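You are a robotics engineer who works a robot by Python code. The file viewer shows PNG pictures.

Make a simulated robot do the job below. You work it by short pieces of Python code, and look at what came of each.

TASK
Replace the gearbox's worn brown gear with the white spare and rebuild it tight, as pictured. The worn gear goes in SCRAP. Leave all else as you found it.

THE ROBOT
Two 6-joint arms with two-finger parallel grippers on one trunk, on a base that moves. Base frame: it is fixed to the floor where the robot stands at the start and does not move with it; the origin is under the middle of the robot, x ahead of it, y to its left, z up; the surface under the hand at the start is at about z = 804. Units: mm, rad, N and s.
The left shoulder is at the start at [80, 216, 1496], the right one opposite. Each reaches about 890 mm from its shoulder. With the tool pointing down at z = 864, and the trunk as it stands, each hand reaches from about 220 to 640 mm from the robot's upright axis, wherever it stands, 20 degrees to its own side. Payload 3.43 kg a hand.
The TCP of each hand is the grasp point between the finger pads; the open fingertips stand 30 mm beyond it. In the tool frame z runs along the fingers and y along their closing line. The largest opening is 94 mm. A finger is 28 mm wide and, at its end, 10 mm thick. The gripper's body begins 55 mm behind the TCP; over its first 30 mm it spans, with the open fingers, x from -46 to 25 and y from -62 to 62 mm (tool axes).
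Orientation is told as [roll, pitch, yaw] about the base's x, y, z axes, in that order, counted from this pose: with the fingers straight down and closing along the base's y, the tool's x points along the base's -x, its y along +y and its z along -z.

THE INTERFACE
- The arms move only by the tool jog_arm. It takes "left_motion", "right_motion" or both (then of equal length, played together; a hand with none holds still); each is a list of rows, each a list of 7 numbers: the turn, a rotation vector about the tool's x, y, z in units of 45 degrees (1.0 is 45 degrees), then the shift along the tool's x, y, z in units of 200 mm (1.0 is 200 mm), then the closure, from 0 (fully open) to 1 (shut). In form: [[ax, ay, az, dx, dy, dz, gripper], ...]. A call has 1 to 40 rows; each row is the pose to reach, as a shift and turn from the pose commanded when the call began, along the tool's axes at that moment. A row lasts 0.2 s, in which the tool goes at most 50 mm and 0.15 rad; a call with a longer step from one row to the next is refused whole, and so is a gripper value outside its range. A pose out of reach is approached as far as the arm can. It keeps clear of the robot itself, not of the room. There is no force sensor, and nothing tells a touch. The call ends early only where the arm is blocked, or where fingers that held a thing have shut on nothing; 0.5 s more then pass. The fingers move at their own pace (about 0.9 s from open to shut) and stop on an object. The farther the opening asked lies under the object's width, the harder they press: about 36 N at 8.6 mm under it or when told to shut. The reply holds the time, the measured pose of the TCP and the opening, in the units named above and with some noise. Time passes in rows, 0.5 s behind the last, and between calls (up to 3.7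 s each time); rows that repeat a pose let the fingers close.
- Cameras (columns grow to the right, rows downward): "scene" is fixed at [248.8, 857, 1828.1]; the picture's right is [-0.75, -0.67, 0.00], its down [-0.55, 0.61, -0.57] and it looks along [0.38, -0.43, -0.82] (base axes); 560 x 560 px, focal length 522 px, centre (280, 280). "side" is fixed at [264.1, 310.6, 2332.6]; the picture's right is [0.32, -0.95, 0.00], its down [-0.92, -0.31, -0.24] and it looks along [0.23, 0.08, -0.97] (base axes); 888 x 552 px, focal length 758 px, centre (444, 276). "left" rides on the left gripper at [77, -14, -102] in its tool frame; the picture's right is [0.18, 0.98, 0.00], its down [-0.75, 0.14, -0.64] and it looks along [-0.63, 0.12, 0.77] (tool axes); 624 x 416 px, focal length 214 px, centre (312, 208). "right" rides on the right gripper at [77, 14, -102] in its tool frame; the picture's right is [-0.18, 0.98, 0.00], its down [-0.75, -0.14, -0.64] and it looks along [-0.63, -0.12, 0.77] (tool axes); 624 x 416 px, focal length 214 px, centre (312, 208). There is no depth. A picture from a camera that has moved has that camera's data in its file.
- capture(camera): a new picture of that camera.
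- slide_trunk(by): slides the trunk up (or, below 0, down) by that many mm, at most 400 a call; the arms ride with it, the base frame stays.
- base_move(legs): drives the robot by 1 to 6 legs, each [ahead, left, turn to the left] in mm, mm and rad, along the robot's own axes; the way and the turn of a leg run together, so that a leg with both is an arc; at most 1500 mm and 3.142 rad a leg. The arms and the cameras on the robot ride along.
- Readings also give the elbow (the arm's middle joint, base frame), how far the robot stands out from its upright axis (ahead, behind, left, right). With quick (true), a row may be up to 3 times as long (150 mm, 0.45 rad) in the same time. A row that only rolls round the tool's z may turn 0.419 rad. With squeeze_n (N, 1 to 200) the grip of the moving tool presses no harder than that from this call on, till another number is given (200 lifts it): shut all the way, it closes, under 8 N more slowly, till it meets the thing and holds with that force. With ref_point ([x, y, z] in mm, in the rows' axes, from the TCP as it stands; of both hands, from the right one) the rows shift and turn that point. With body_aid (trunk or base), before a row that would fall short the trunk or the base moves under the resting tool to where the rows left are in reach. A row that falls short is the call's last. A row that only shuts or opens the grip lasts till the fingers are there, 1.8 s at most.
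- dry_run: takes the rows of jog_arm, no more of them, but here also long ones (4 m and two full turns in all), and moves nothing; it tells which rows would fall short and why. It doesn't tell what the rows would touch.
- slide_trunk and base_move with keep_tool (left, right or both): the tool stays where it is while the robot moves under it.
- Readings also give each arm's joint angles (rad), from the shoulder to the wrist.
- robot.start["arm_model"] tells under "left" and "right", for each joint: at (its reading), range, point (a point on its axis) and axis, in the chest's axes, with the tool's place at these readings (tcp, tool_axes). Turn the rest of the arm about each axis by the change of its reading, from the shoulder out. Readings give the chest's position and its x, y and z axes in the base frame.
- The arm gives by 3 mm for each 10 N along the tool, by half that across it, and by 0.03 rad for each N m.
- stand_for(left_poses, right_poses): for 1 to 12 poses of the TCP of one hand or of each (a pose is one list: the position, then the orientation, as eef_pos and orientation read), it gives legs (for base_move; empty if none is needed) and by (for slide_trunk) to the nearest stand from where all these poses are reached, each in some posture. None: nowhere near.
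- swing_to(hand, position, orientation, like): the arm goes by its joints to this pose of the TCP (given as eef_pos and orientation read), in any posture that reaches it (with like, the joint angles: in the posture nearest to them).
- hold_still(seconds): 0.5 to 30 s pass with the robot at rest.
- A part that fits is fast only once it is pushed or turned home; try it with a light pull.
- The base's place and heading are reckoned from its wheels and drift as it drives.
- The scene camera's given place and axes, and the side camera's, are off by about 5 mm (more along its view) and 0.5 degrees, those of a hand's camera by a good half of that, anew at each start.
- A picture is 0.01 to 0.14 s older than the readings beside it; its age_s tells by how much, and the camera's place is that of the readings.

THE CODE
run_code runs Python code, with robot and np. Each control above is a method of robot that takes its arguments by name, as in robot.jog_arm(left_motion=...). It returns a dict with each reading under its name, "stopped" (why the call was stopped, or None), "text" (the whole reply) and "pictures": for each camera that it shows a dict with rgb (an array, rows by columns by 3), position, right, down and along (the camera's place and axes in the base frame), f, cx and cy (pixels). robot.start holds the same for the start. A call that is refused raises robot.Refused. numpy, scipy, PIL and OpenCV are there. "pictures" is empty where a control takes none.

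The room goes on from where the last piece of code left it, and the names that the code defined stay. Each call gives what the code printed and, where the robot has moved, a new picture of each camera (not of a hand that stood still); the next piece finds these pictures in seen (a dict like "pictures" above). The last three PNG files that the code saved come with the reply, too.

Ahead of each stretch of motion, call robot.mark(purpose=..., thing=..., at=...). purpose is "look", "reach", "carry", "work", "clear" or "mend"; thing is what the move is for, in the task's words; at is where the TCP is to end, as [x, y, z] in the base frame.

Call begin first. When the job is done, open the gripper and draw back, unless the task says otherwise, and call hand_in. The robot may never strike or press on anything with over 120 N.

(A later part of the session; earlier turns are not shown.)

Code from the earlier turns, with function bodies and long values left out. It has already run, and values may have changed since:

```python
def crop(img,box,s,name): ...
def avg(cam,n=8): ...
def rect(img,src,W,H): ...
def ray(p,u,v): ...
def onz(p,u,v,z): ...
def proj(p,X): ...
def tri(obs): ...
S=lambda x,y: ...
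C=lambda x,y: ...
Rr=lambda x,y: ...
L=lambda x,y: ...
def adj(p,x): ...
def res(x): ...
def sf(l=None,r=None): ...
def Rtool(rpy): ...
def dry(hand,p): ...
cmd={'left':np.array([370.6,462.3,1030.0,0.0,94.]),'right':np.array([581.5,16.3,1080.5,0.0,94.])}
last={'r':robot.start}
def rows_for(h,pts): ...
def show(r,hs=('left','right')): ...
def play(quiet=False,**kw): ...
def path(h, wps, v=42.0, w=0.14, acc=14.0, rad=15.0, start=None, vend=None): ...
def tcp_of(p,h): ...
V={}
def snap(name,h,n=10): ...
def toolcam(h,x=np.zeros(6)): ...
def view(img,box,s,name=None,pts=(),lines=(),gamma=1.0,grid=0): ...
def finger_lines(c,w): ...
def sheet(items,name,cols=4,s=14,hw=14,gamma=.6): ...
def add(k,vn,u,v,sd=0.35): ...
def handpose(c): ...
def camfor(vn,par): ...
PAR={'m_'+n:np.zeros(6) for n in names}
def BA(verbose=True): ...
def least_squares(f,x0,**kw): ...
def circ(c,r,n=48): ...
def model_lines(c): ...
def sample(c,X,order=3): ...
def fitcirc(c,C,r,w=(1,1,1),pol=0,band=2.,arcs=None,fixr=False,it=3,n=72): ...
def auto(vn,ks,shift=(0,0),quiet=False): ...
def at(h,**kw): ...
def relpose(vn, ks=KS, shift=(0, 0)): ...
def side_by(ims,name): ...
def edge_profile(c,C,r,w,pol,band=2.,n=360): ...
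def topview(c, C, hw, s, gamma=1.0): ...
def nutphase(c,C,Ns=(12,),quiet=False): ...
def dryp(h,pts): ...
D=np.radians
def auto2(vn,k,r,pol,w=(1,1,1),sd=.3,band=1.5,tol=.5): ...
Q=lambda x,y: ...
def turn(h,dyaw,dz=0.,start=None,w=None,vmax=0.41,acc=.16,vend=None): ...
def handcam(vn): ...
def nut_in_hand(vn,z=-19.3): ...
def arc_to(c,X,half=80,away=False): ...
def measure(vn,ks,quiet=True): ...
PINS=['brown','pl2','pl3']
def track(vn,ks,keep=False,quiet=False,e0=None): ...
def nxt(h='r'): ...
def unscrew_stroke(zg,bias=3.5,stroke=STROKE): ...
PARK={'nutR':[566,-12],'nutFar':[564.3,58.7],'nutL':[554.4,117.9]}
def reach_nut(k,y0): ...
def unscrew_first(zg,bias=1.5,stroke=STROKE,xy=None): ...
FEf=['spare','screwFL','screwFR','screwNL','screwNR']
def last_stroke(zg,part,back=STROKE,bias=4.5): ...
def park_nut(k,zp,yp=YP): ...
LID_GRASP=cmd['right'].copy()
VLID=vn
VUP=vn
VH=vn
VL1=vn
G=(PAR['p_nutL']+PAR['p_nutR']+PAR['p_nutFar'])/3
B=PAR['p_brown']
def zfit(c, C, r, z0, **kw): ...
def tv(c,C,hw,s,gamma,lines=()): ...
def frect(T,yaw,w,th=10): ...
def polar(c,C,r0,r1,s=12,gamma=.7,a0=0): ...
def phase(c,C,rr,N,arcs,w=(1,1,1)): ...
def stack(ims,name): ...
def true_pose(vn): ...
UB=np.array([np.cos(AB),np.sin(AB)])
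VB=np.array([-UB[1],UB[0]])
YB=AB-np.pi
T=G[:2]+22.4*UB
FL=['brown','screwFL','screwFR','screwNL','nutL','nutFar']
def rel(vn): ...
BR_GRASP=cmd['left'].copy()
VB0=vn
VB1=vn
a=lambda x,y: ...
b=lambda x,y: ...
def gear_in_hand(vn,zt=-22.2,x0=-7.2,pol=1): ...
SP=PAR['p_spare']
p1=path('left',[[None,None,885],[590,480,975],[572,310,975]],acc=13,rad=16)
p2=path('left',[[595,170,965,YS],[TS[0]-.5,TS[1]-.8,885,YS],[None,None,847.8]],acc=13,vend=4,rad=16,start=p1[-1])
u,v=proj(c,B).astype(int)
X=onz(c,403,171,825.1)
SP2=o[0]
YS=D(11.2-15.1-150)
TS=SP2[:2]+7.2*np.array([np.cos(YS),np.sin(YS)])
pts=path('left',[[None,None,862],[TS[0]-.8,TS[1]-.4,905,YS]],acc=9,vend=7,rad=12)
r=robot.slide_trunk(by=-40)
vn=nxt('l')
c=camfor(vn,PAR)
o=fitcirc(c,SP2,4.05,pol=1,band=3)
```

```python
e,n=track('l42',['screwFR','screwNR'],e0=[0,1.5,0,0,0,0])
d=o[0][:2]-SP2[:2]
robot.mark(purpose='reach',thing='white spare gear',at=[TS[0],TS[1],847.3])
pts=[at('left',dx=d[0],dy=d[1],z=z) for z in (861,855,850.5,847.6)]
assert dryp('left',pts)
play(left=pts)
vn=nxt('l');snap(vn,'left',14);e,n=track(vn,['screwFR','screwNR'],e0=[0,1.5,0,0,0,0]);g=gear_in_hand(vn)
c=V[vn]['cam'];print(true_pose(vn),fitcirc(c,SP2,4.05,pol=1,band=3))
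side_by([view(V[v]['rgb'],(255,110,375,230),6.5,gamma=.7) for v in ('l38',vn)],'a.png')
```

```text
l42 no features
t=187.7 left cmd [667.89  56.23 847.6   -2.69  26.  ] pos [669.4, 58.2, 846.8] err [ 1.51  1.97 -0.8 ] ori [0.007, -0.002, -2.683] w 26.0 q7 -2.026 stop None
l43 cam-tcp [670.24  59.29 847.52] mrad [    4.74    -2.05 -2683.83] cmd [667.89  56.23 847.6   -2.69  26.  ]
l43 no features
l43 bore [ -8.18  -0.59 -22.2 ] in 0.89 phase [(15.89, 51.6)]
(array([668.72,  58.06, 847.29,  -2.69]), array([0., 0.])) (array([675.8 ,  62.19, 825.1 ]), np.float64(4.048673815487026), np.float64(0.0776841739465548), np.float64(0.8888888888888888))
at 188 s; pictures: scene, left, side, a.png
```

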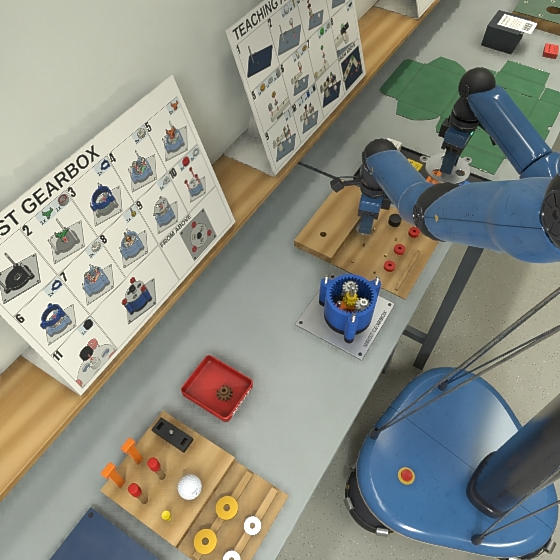

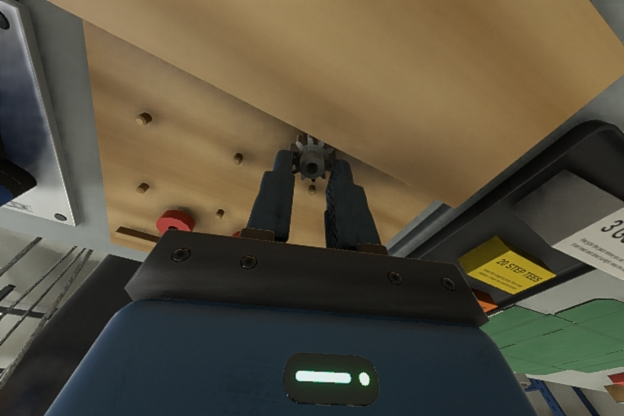

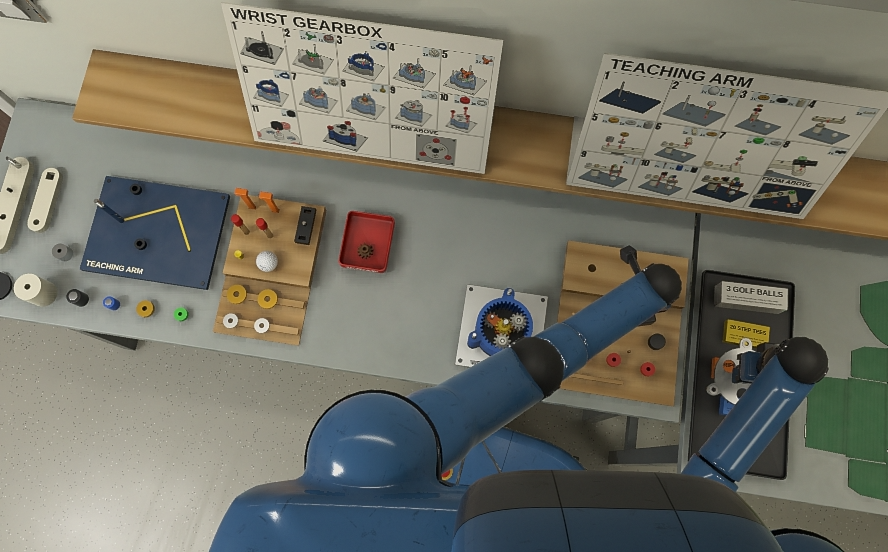

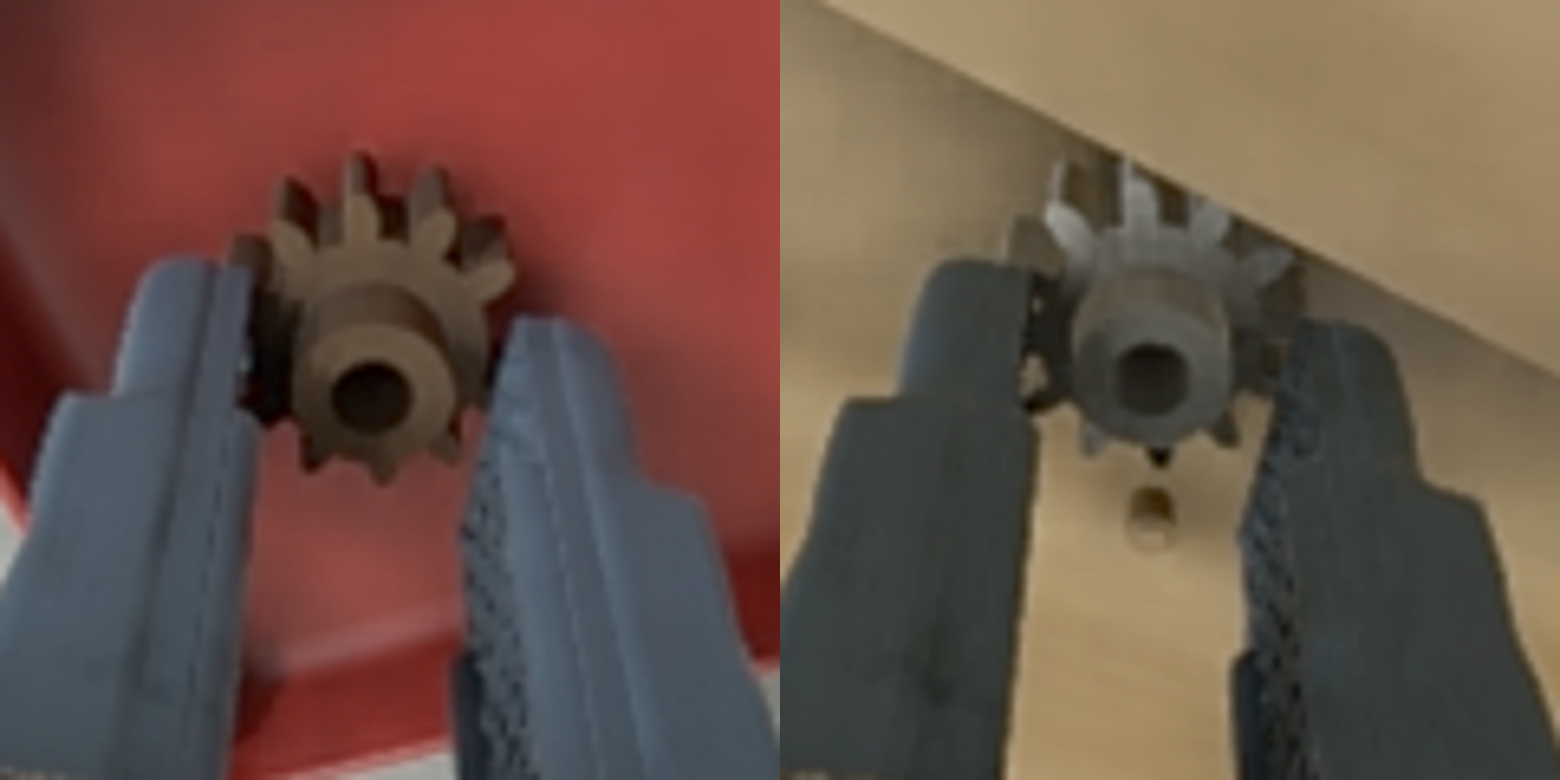

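```python
c=V['l43']['cam']
ks=['peg1','peg2','peg3','peg4','peg5','screwNR']
print([proj(c,PAR['p_'+k]) for k in ks])
sheet([(c['rgb'],proj(c,PAR['p_'+k])) for k in ks],'a.png',cols=3,s=16,hw=14,gamma=.6)
```

```text
[array([143.37, 123.14]), array([238.02, 162.31]), array([311.86, 194.02]), array([142.54, 191.96]), array([219.41, 217.3 ]), array([ 63.33, 218.52])]
at 188 s; pictures: a.png
```

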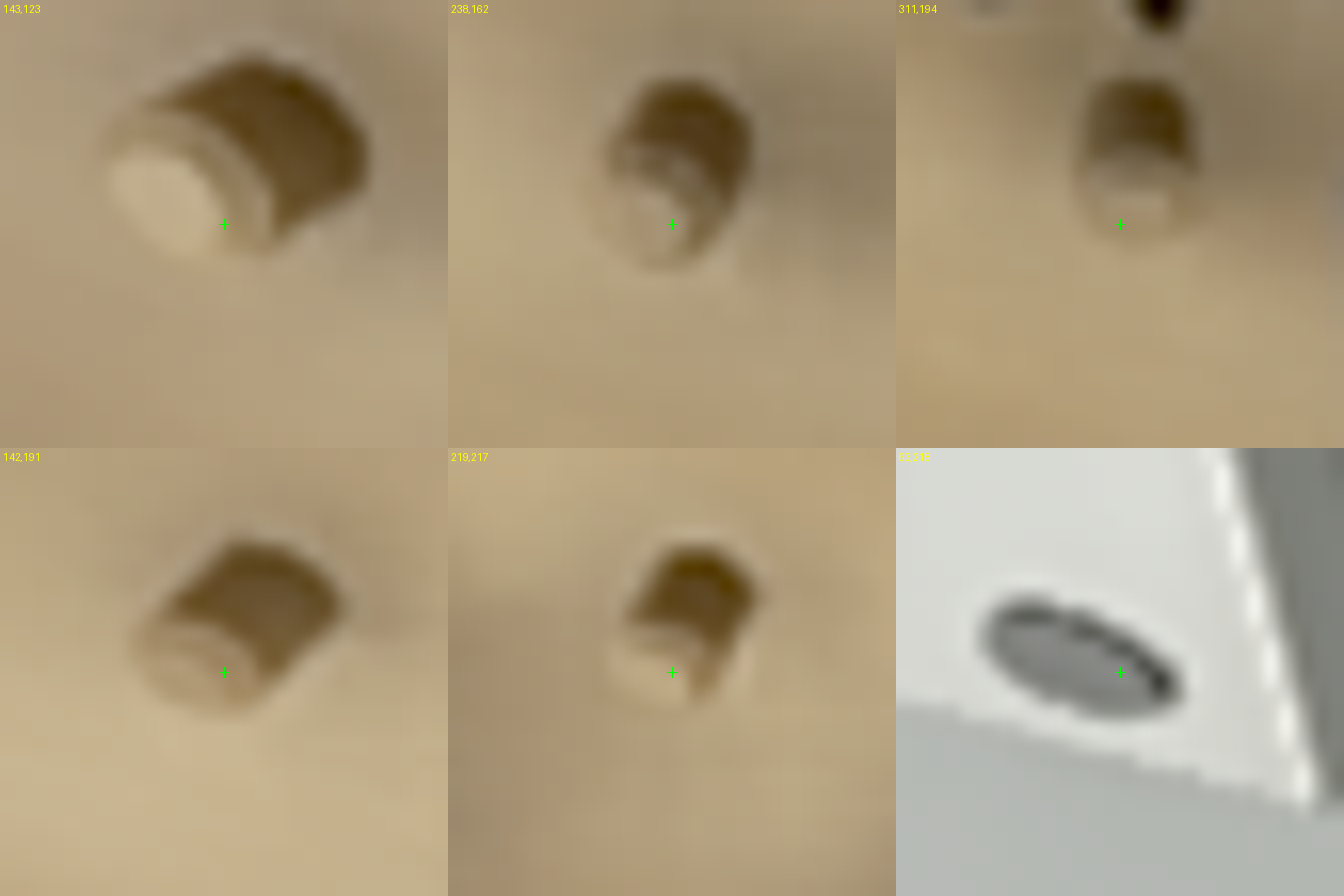

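```python
def Rz2(a): return np.array([[np.cos(a),-np.sin(a)],[np.sin(a),np.cos(a)]])
d=Rz2(YS)@np.array([-1.0,-.4])
p0=at('left',dx=d[0],dy=d[1])
play(left=[p0,np.r_[p0[:4],0]])
vn=nxt('l');snap(vn,'left',14);g=gear_in_hand(vn);va=vn
robot.mark(purpose='carry',thing='white spare gear',at=[T[0],T[1],906])
w=last['r']['left_gripper_width']
if 13.5<w<16.5 and abs(g[0]+7.2)<1.2:
    pts=path('left',[[None,None,880],[615,140,972,D(-135)],[BR_GRASP[0],BR_GRASP[1],976,YB],[None,None,941.8]],acc=10,vend=4,rad=12,v=38)
    assert dryp('left',pts)
    print(np.array(pts))
side_by([view(V[v]['rgb'],(255,110,375,230),6.5,gamma=.7) for v in (VB1,vn)],'a.png')
```

```text
t=188.6 left cmd [668.61  57.03 847.6   -2.69   0.  ] pos [669.1, 58.7, 847.8] err [0.49 1.67 0.2 ] ori [0.005, -0.002, -2.683] w 14.2 q7 -2.028 stop None
l44 cam-tcp [669.67  59.58 847.2 ] mrad [    4.99    -0.45 -2684.54] cmd [668.61  57.03 847.6   -2.69   0.  ]
l44 bore [ -7.35   0.27 -22.2 ] in 0.65 phase [(17.09, 55.6)]
[[668.61  57.03 856.9   -2.69   0.  ]
 [668.09  57.84 875.43  -2.68   0.  ]
 [658.78  72.24 896.87  -2.63   0.  ]
 [644.74  93.97 920.96  -2.54   0.  ]
 [630.7  115.7  945.06  -2.45   0.  ]
 [616.64 138.09 968.43  -2.37   0.  ]
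 [604.42 170.52 972.72  -2.28   0.  ]
 [592.85 203.92 973.51  -2.2    0.  ]
 [581.28 237.32 974.3   -2.11   0.  ]
 [569.71 270.72 975.08  -2.03   0.  ]
 [559.36 300.6  975.62  -1.95   0.  ]
 [556.23 309.61 958.55  -1.93   0.  ]
 [556.23 309.61 945.52  -1.93   0.  ]
 [556.23 309.61 941.8   -1.93   0.  ]]
at 189 s; pictures: scene, left, side, a.png
```

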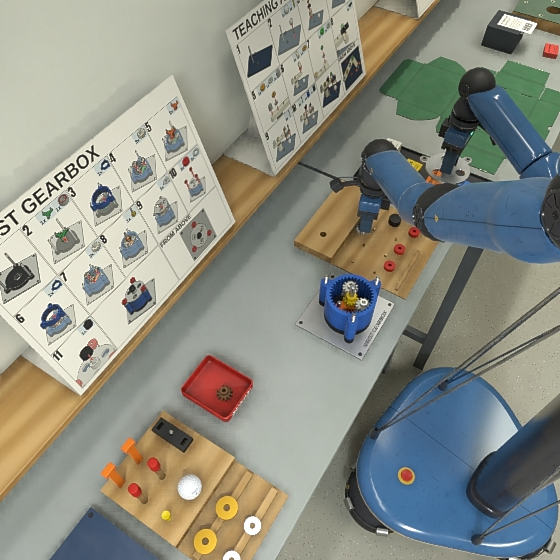

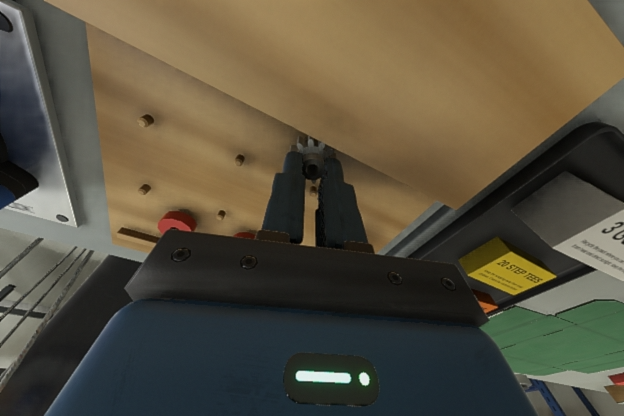

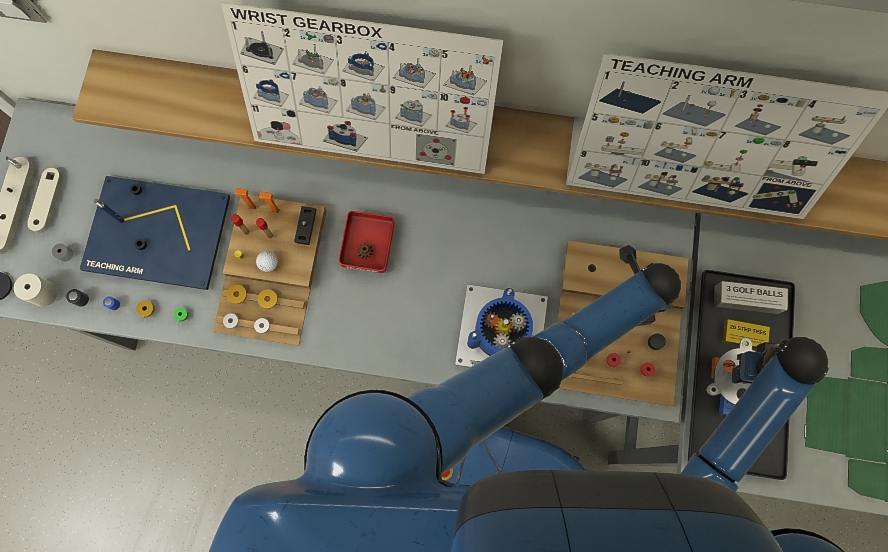

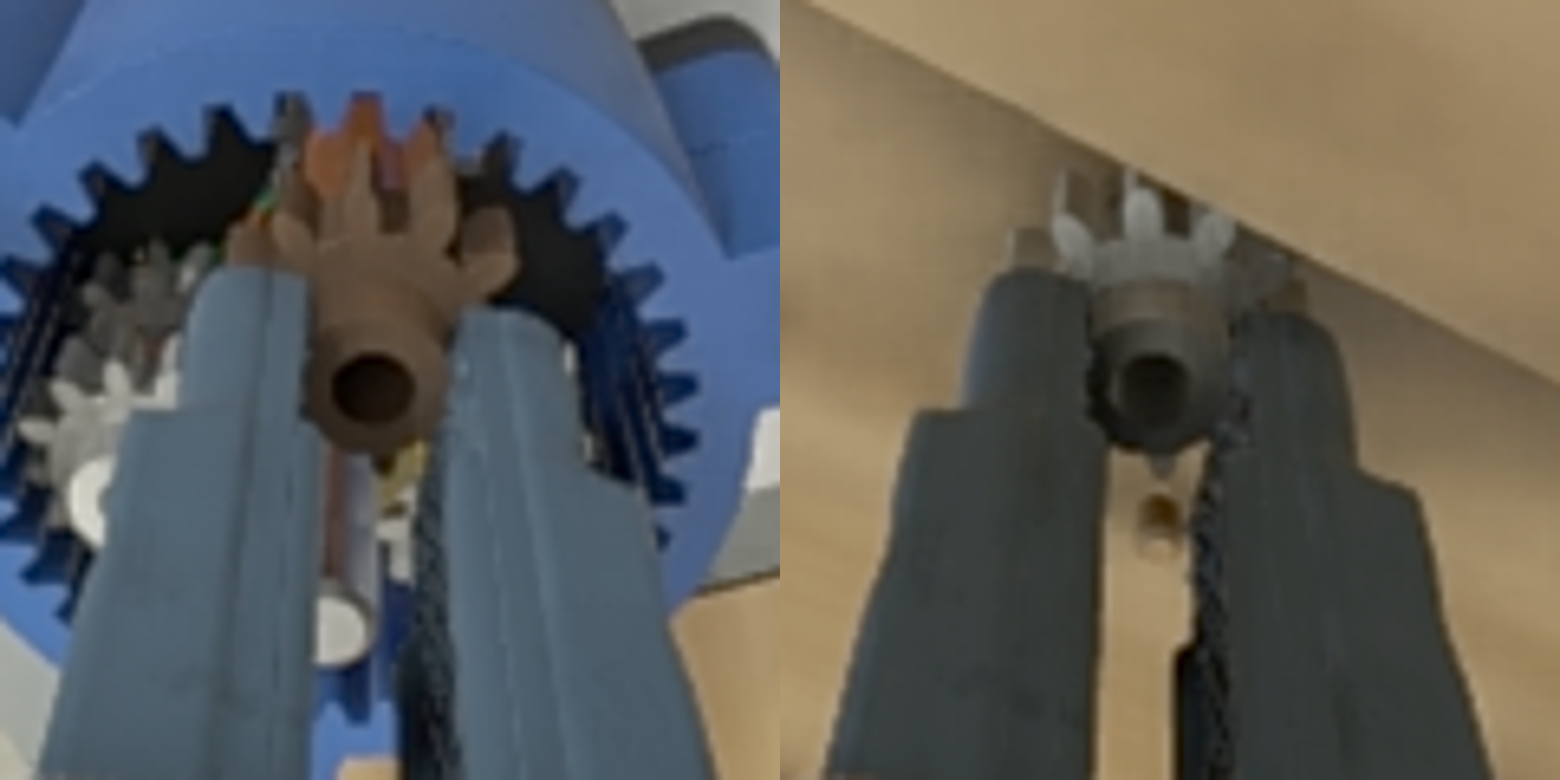

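```python
p1=path('left',[[None,None,880],[615,140,972,D(-135)],[BR_GRASP[0]+.5,BR_GRASP[1]+1,976,YB]],acc=10,vend=5,rad=12,v=40)
p2=[np.r_[BR_GRASP[:2],z,YB,0] for z in (973,966,956,947,941.8)]
assert dryp('left',p1+p2)
play(left=p1+p2)
vn=nxt('l');snap(vn,'left',14);e,n=track(vn,FL[1:],keep=True);rel(vn);g=gear_in_hand(vn)
side_by([view(V[v]['rgb'],(255,100,375,230),6.5,gamma=.7) for v in (VB1,vn)],'a.png')
```

```text
t=192.7 left cmd [556.23 309.61 941.8   -1.93   0.  ] pos [557.9, 311.4, 941.5] err [ 1.67  1.79 -0.3 ] ori [0.002, 0.001, -1.934] w 14.2 q7 -1.7 stop None
l45 cam-tcp [557.8  310.9  941.03] mrad [    1.95    -0.13 -1936.74] cmd [556.23 309.61 941.8   -1.93   0.  ]
l45 pose err [ 0.61  0.71  0.04  0.17 -0.16 -4.93] ['screwFL', 'screwNL'] cost 0.2
true [557.66 310.65 941.53  -1.94] tip radial 22.89 tang -1.04 yawerr -0.27 deg
l45 bore [ -7.07   0.   -22.2 ] in 1.00 phase [(17.02, 55.7)]
at 193 s; pictures: scene, left, side, a.png
```

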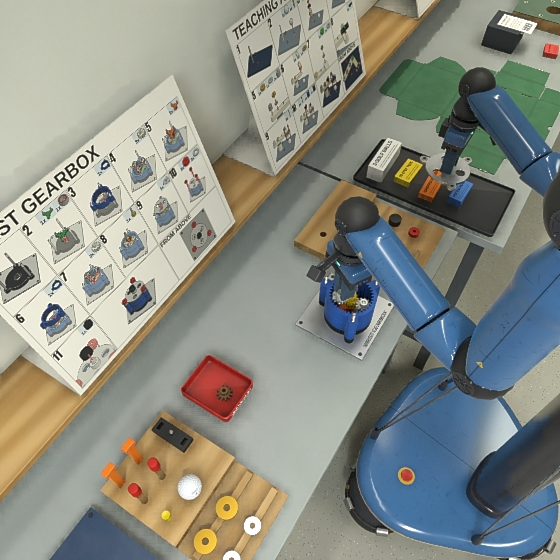

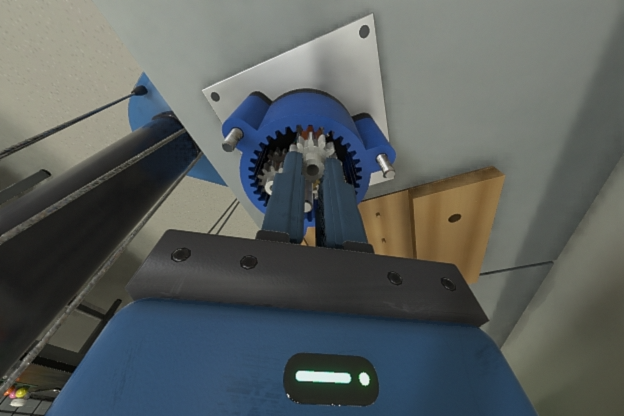

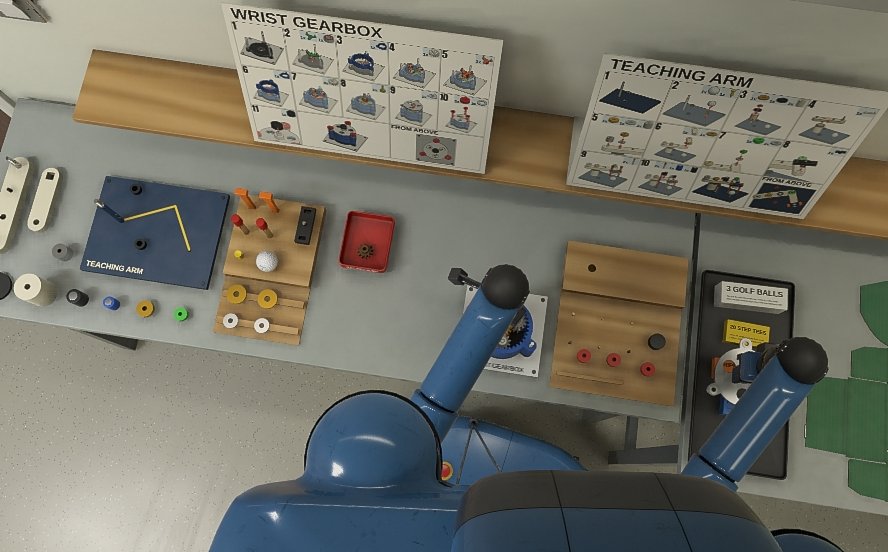

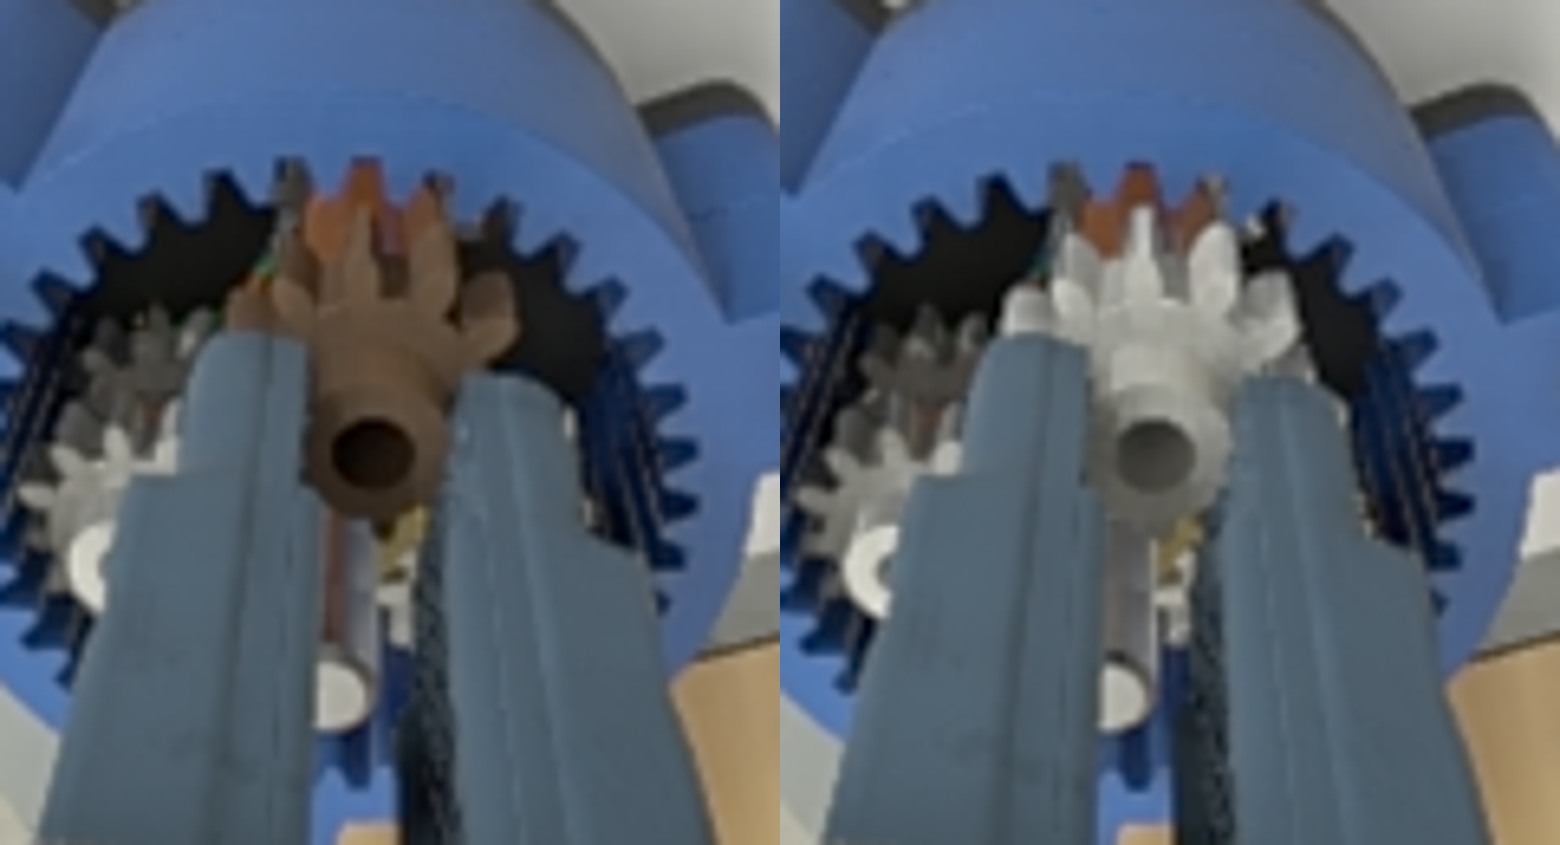

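```python
TT=G[:2]+22.3*UB-.1*VB
tip=rel(vn);d=TT-tip
play(left=[at('left',dx=d[0],dy=d[1],z=z) for z in (939,935.5,933)])
vn=nxt('l');snap(vn,'left',14);e,n=track(vn,FL[1:],keep=True);tip=rel(vn);g=gear_in_hand(vn)
view(V[vn]['rgb'],(270,115,360,190),12,'a.png',gamma=.8)
```

```text
true [557.66 310.65 941.53  -1.94] tip radial 22.89 tang -1.04 yawerr -0.27 deg
t=193.6 left cmd [555.15 309.39 933.    -1.93   0.  ] pos [557.8, 311.0, 932.7] err [ 2.65  1.61 -0.3 ] ori [0.0, 0.001, -1.934] w 14.2 q7 -1.698 stop None
l46 cam-tcp [556.96 310.92 931.37] mrad [    0.23     0.32 -1938.02] cmd [555.15 309.39 933.    -1.93   0.  ]
l46 pose err [ 0.22  0.61 -0.45  0.87 -1.97 -5.09] ['screwFL', 'screwNL', 'nutFar'] cost 1.4
true [556.19 310.33 932.24  -1.94] tip radial 22.11 tang 0.18 yawerr -0.28 deg
l46 bore [ -7.06  -0.   -22.2 ] in 1.00 phase [(16.29, 62.0)]
at 194 s; pictures: scene, left, side, a.png
```

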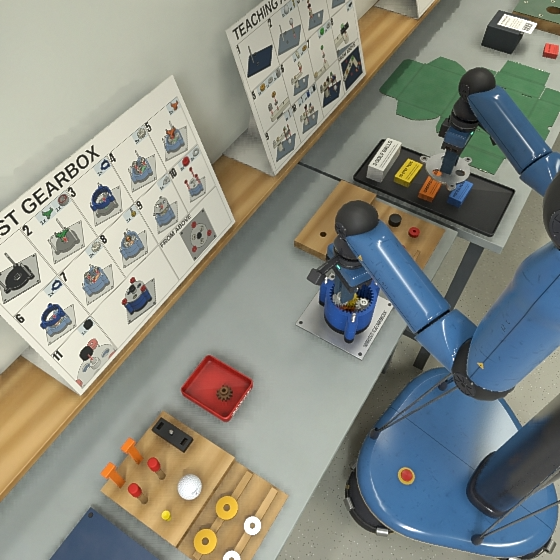

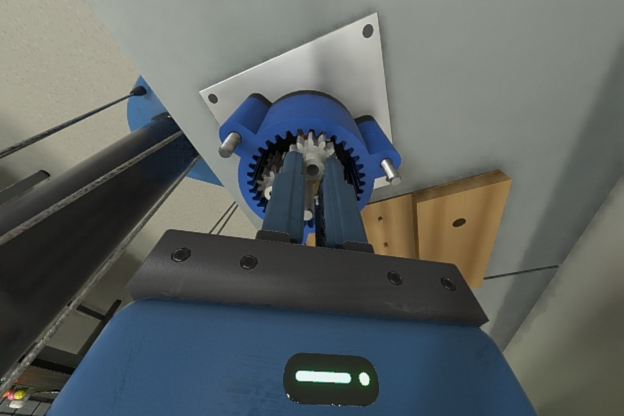

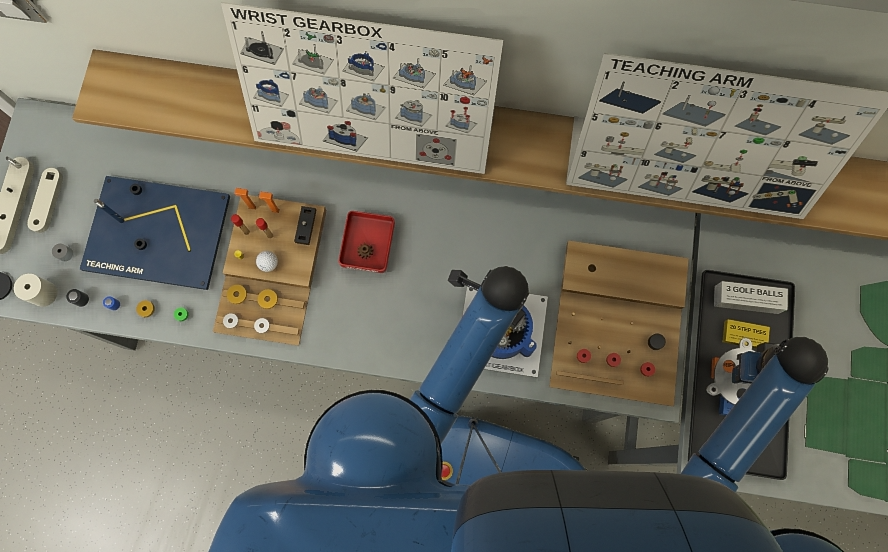

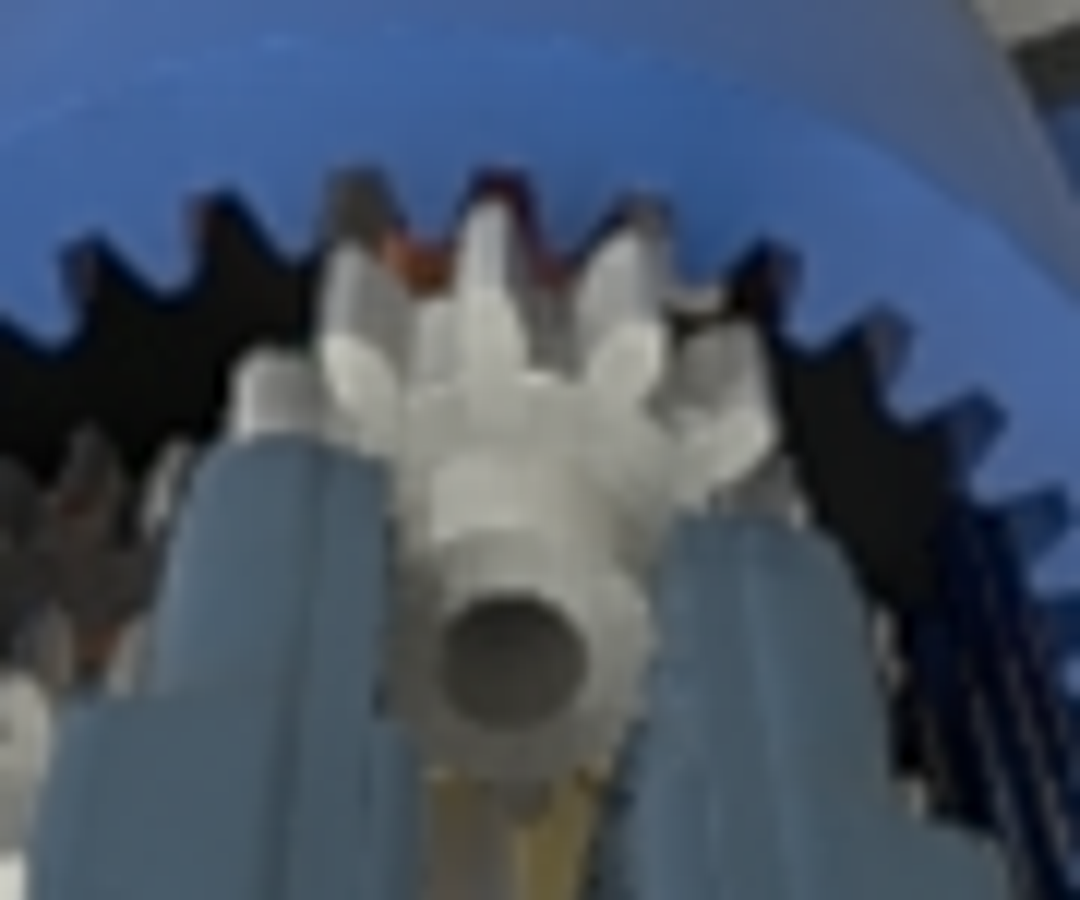

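```python
d=.25*UB-.25*VB
shots=[]
for zs in [(930.5,928,925.5,923,920.5),(918,915.5,913),(910.5,908,906,904)]:
    play(left=[at('left',dx=d[0],dy=d[1],z=z) for z in zs]);d=d*0
    vn=nxt('l');snap(vn,'left',12);e,n=track(vn,FL[1:],keep=False);tip=rel(vn);g=gear_in_hand(vn);shots.append(vn)
    if e[2]>1.8 or abs(g[0]+7.06)>.8 or n<2: break
side_by([view(V[v]['rgb'],(270,115,360,215),5.5,gamma=.8) for v in shots],'a.png')
```

```text
t=195.0 left cmd [555.47 309.54 920.5   -1.93   0.  ] pos [556.8, 311.7, 920.2] err [ 1.33  2.16 -0.3 ] ori [0.002, 0.001, -1.934] w 14.2 q7 -1.702 stop None
l47 cam-tcp [557.47 311.97 921.  ] mrad [    2.52    -0.98 -1934.98] cmd [555.47 309.54 920.5   -1.93   0.  ]
l47 pose err [ 0.4   1.23  0.25  1.02 -1.84 -5.08] ['screwFL', 'screwNL', 'nutFar'] cost 1.4
true [556.7  311.1  920.45  -1.94] tip radial 23.01 tang -0.01 yawerr -0.28 deg
l47 bore [ -7.08  -0.03 -22.2 ] in 1.00 phase [(15.15, 77.2)]
t=195.9 left cmd [555.47 309.54 913.    -1.93   0.  ] pos [556.1, 312.2, 913.0] err [0.63 2.66 0.  ] ori [0.002, 0.002, -1.934] w 14.2 q7 -1.7 stop None
l48 cam-tcp [557.4  311.73 912.42] mrad [    1.77     0.08 -1936.56] cmd [555.47 309.54 913.    -1.93   0.  ]
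l48 pose err [-0.43  1.14 -0.14  1.02 -1.81 -4.83] ['screwFL', 'screwNL', 'nutFar'] cost 1.4
true [555.86 311.01 912.55  -1.94] tip radial 22.63 tang 0.73 yawerr -0.27 deg
l48 bore [ -7.09  -0.03 -22.2 ] in 1.00 phase [(21.87, 18.4)]
t=197.1 left cmd [555.47 309.54 904.    -1.93   0.  ] pos [557.6, 311.6, 906.5] err [2.13 2.06 2.5 ] ori [0.004, 0.002, -1.934] w 14.2 q7 -1.7 stop None
l49 cam-tcp [558.2  313.38 906.03] mrad [    2.89     1.28 -1935.95] cmd [555.47 309.54 904.    -1.93   0.  ]
l49 pose err [ 0.38  1.2   1.92  1.84 -3.75 -5.12] ['screwFL', 'screwNL', 'nutFar'] cost 4.2
true [556.68 311.07 905.61  -1.94] tip radial 23.01 tang -0.05 yawerr -0.28 deg
l49 bore [ -6.86   0.03 -22.2 ] in 0.79 phase [(12.33, 1.8)]
at 197 s; pictures: scene, left, side, a.png
```

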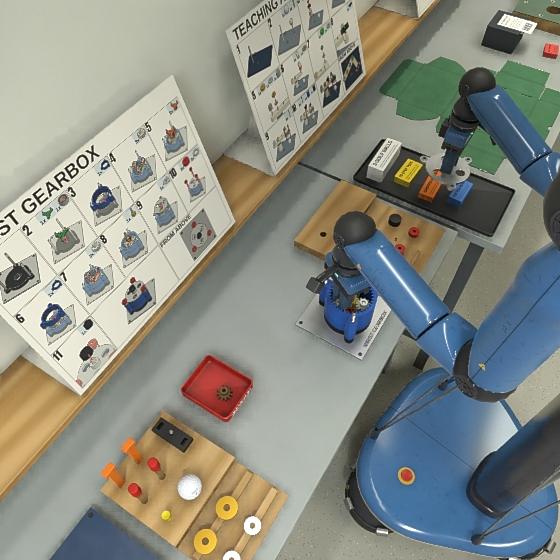

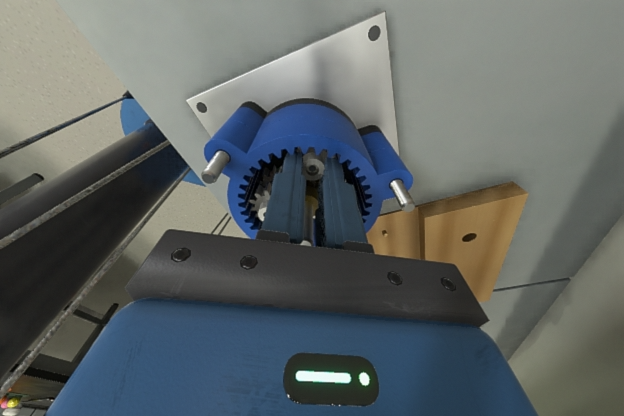

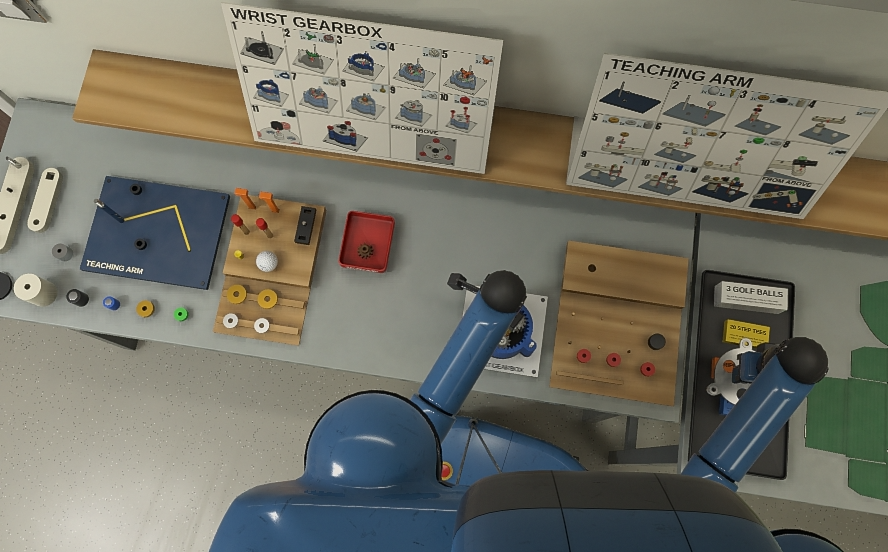

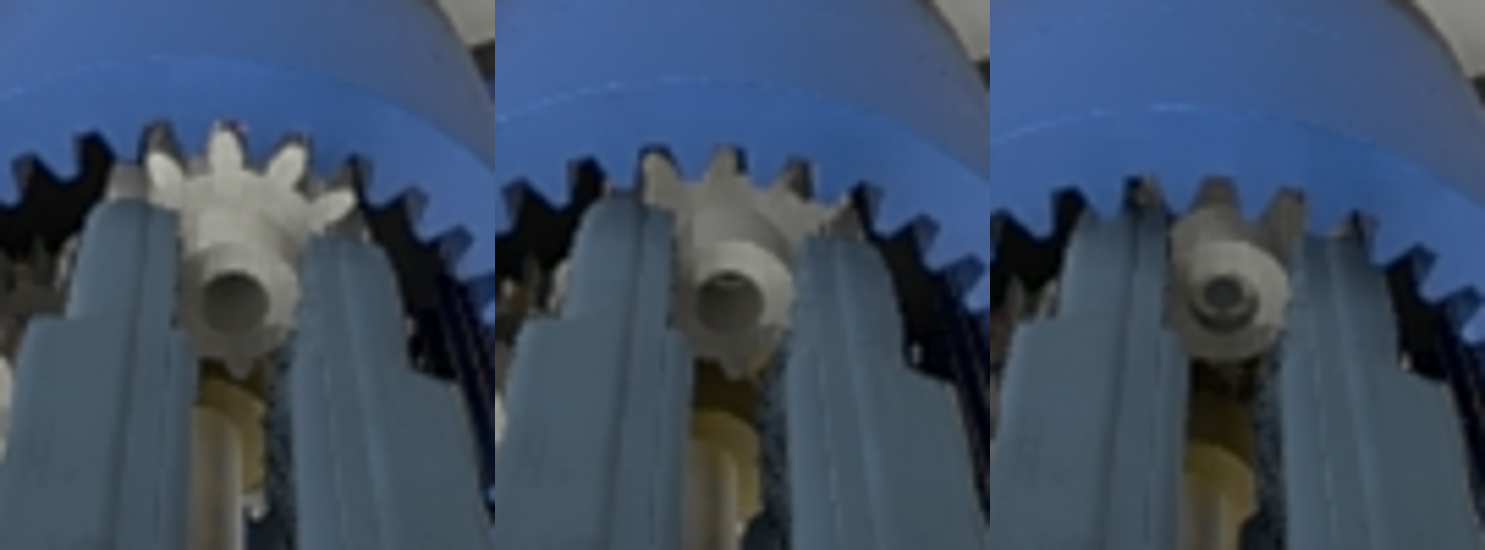

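```python
robot.mark(purpose='work',thing='white spare gear',at=[TT[0],TT[1],905])
play(left=[at('left',z=902)])
vn=nxt('l');snap(vn,'left',14);e,n=track(vn,FL[1:]);rel(vn);va=vn
robot.mark(purpose='clear',thing='white spare gear',at=[TT[0],TT[1],968])
d=-.4*UB
p0=at('left',z=905.3,dx=d[0],dy=d[1]);p1=np.r_[p0[:4],19.5]
play(left=[p0,p1]+[np.r_[p1[:2],z,p1[3:]] for z in (908,914,923,936,950,962,968)])
vn=nxt('l');snap(vn,'left',14);e,n=track(vn,['pl3']+FEf[1:]+['nutL','nutR','nutFar']);c=V[vn]['cam']
print('pin',fitcirc(c,B,2.7,pol=-1,band=1.5),B)
print('hub',zfit(c,B,8,884,pol=-1),zfit(c,B,4.05,884,pol=1,band=1))
side_by([view(V[v]['rgb'],(250,95,375,205),6.2,gamma=.75) for v in (VL1,vn)],'a.png')
side_by([view(V[v]['rgb'],(290,140,335,190),14,gamma=.6) for v in (VB0,va)],'b.png')
```

```text
t=197.4 left cmd [555.47 309.54 902.    -1.93   0.  ] pos [557.7, 311.4, 906.4] err [2.23 1.86 4.4 ] ori [0.004, 0.002, -1.934] w 14.2 q7 -1.698 stop None
l50 cam-tcp [558.23 313.16 906.  ] mrad [    2.14     2.87 -1935.32] cmd [555.47 309.54 902.    -1.93   0.  ]
l50 pose err [ 0.33  1.18  3.95  1.93 -3.79 -4.85] ['screwFL', 'screwNL', 'nutFar'] cost 4.7
true [556.62 311.04 905.65  -1.94] tip radial 22.98 tang -0.01 yawerr -0.27 deg
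t=199.9 left cmd [555.33 309.16 968.    -1.93  19.5 ] pos [556.2, 311.0, 965.7] err [ 0.87  1.84 -2.3 ] ori [0.001, -0.004, -1.934] w 19.3 q7 -1.698 stop None
l51 cam-tcp [556.15 310.83 966.15] mrad [   -0.1     -4.61 -1935.25] cmd [555.33 309.16 968.    -1.93  19.5 ]
l51 pose err [-0.64  0.01 -1.34 -0.25  0.   -3.69] ['screwFL', 'screwFR', 'screwNL'] cost 0.3
pin (array([558.85, 316.95, 882.29]), np.float64(2.3046067604621245), np.float64(0.05714698740134483), np.float64(1.0)) [559.05 317.34 882.29]
hub (np.float64(885.7789629085228), np.float64(8.053481432935094), array([-0.13,  0.02]), np.float64(0.9861111111111112)) (np.float64(885.3596724595337), np.float64(4.0502419352290095), array([-0.15,  0.02]), np.float64(0.9583333333333334))
at 200 s; pictures: scene, left, side, a.png, b.png
```

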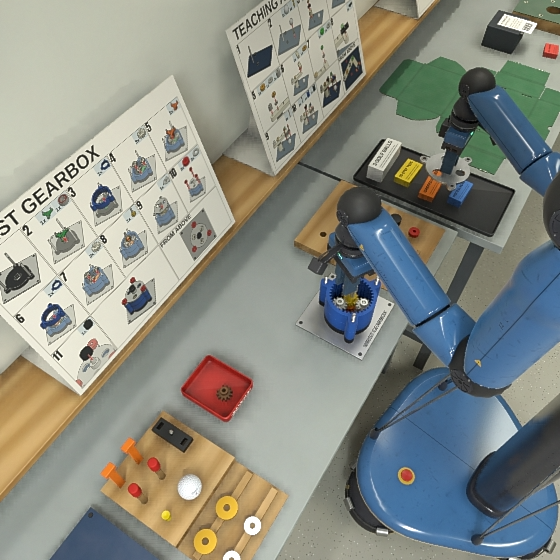

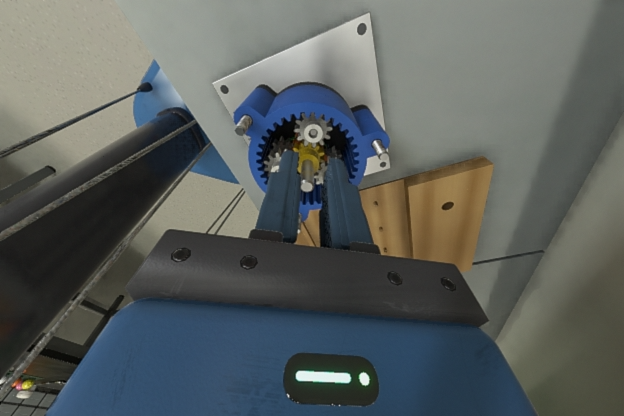

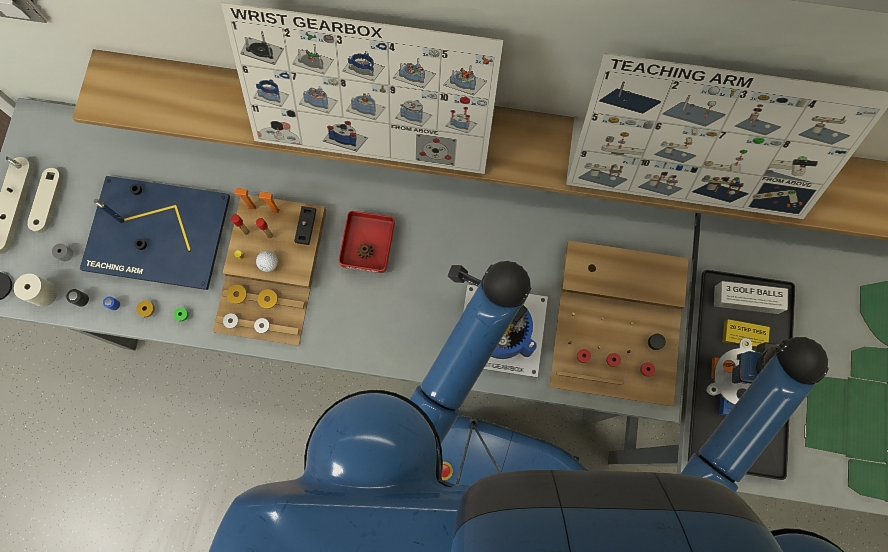

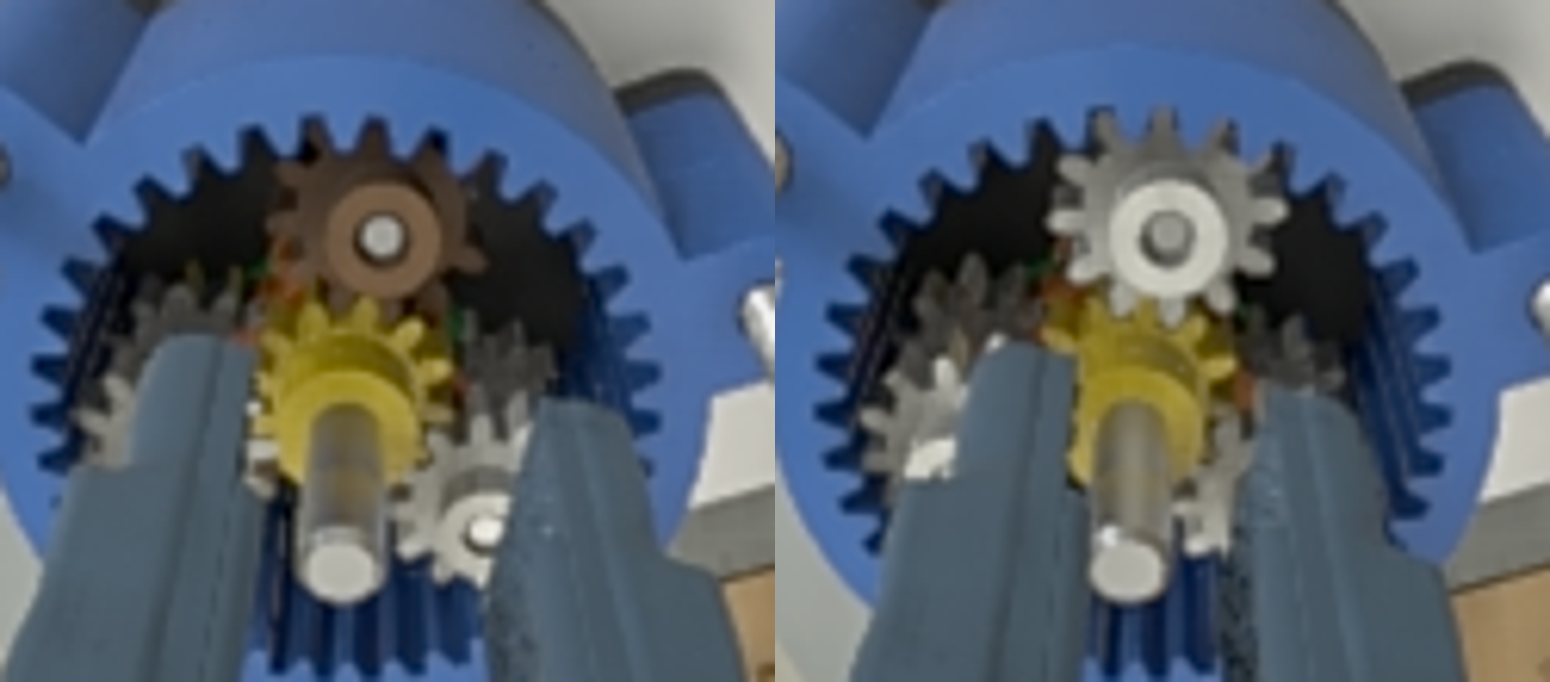

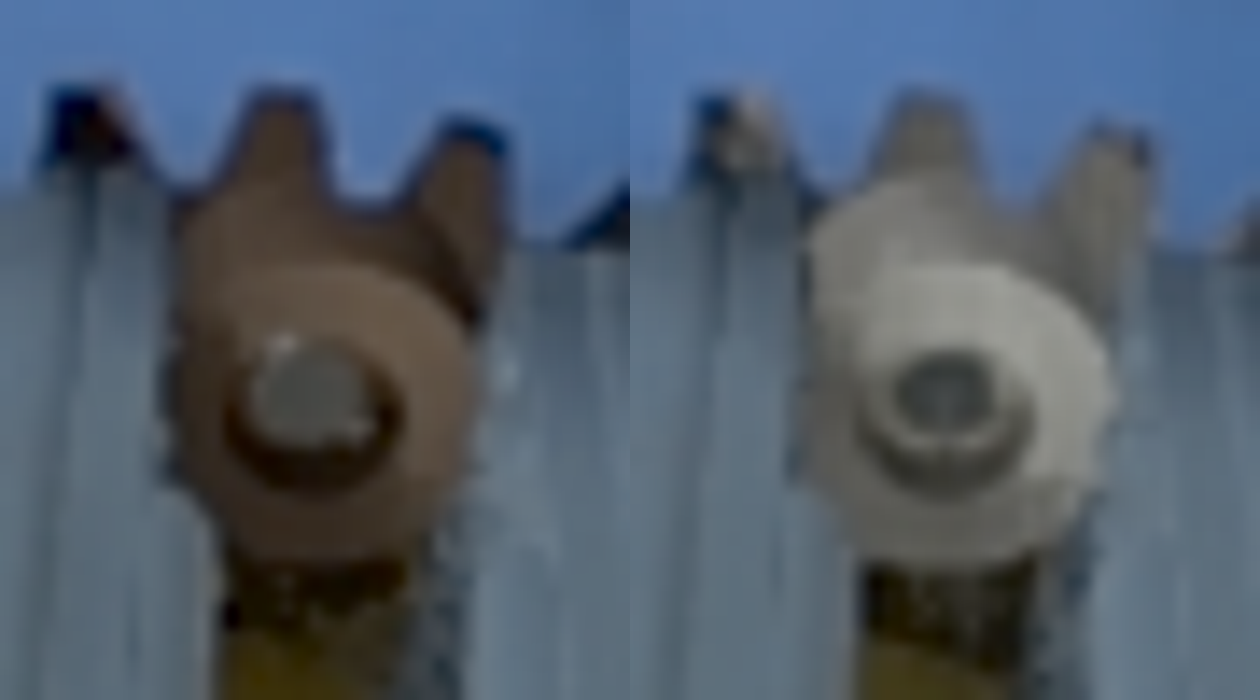

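```python
Bp=fitcirc(c,B,2.7,pol=-1,band=1.5)[0]
for z in (873,874.6,876,878): print(z,phase(c,[Bp[0],Bp[1],z],[14,15],12,[(130,220),(270,360)],w=(0,0,1)))
pr=path('right',[[575,0,974],[LID_GRASP[0],LID_GRASP[1]-.5,974]],v=32,acc=4,rad=60)
pl=path('left',[[520,570,978,D(-15),94]],v=36,w=.147,acc=10)
n=max(len(pr),len(pl));pl+=[pl[-1]]*(n-len(pl));pr+=[pr[-1]]*(n-len(pr))
print(n,min(np.linalg.norm(a[:2]-b[:2]) for a,b in zip(pr,pl)))
t=robot.dry_run(right_motion=rows_for('right',pr),left_motion=rows_for('left',pl))['text'];assert 'every row' in t,t
robot.mark(purpose='carry',thing='gearbox lid with its washers',at=list(LID_GRASP[:3]))
play(right=pr,left=pl)
vl=nxt('l');snap(vl,'left',12)
vn=nxt();snap(vn,'right',14);e,n=track(vn,['screwNL','screwNR','nutR']);print(true_pose(vn),true_pose(VLID))
side_by([view(V[v]['rgb'],(185,45,425,245),3.4,gamma=1.1) for v in (VUP,vn)],'a.png')
view(V[vl]['rgb'],(0,90,200,300),5,'b.png',gamma=.8)
```

```text
873 [(25.29, 21.4), (20.29, 23.6)]
874.6 [(23.27, 23.9), (22.18, 25.5)]
876 [(21.55, 25.4), (23.68, 26.3)]
878 [(18.99, 26.3), (25.81, 25.8)]
22 281.8425067277442
t=204.8 left cmd [520.   570.   978.    -0.26  94.  ] pos [522.8, 570.7, 976.8] err [ 2.8  0.7 -1.2] ori [-0.002, 0.0, -0.259] w 92.1 q7 -0.852 stop None
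t=204.8 right cmd [548.36 289.59 974.     0.17   0.  ] pos [550.0, 289.2, 974.8] err [ 1.64 -0.39  0.8 ] ori [-0.001, -0.001, 0.166] w 25.4 q7 0.667 stop None
l52 cam-tcp [522.73 571.11 976.92] mrad [  -0.86   -0.49 -260.32] cmd [520.   570.   978.    -0.26  94.  ]
r53 cam-tcp [550.16 289.55 973.85] mrad [ -1.56  -1.72 166.84] cmd [548.36 289.59 974.     0.17   0.  ]
r53 pose err [ 1.63 -0.3  -0.31 -0.33 -0.65  0.23] ['screwNL', 'screwNR', 'nutR'] cost 0.7
(array([549.99, 289.29, 973.69,   0.16]), array([-0.,  0.])) (array([548.35, 289.43, 925.06,   0.16]), array([0., 0.]))
at 205 s; pictures: scene, right, left, side, a.png, b.png
```

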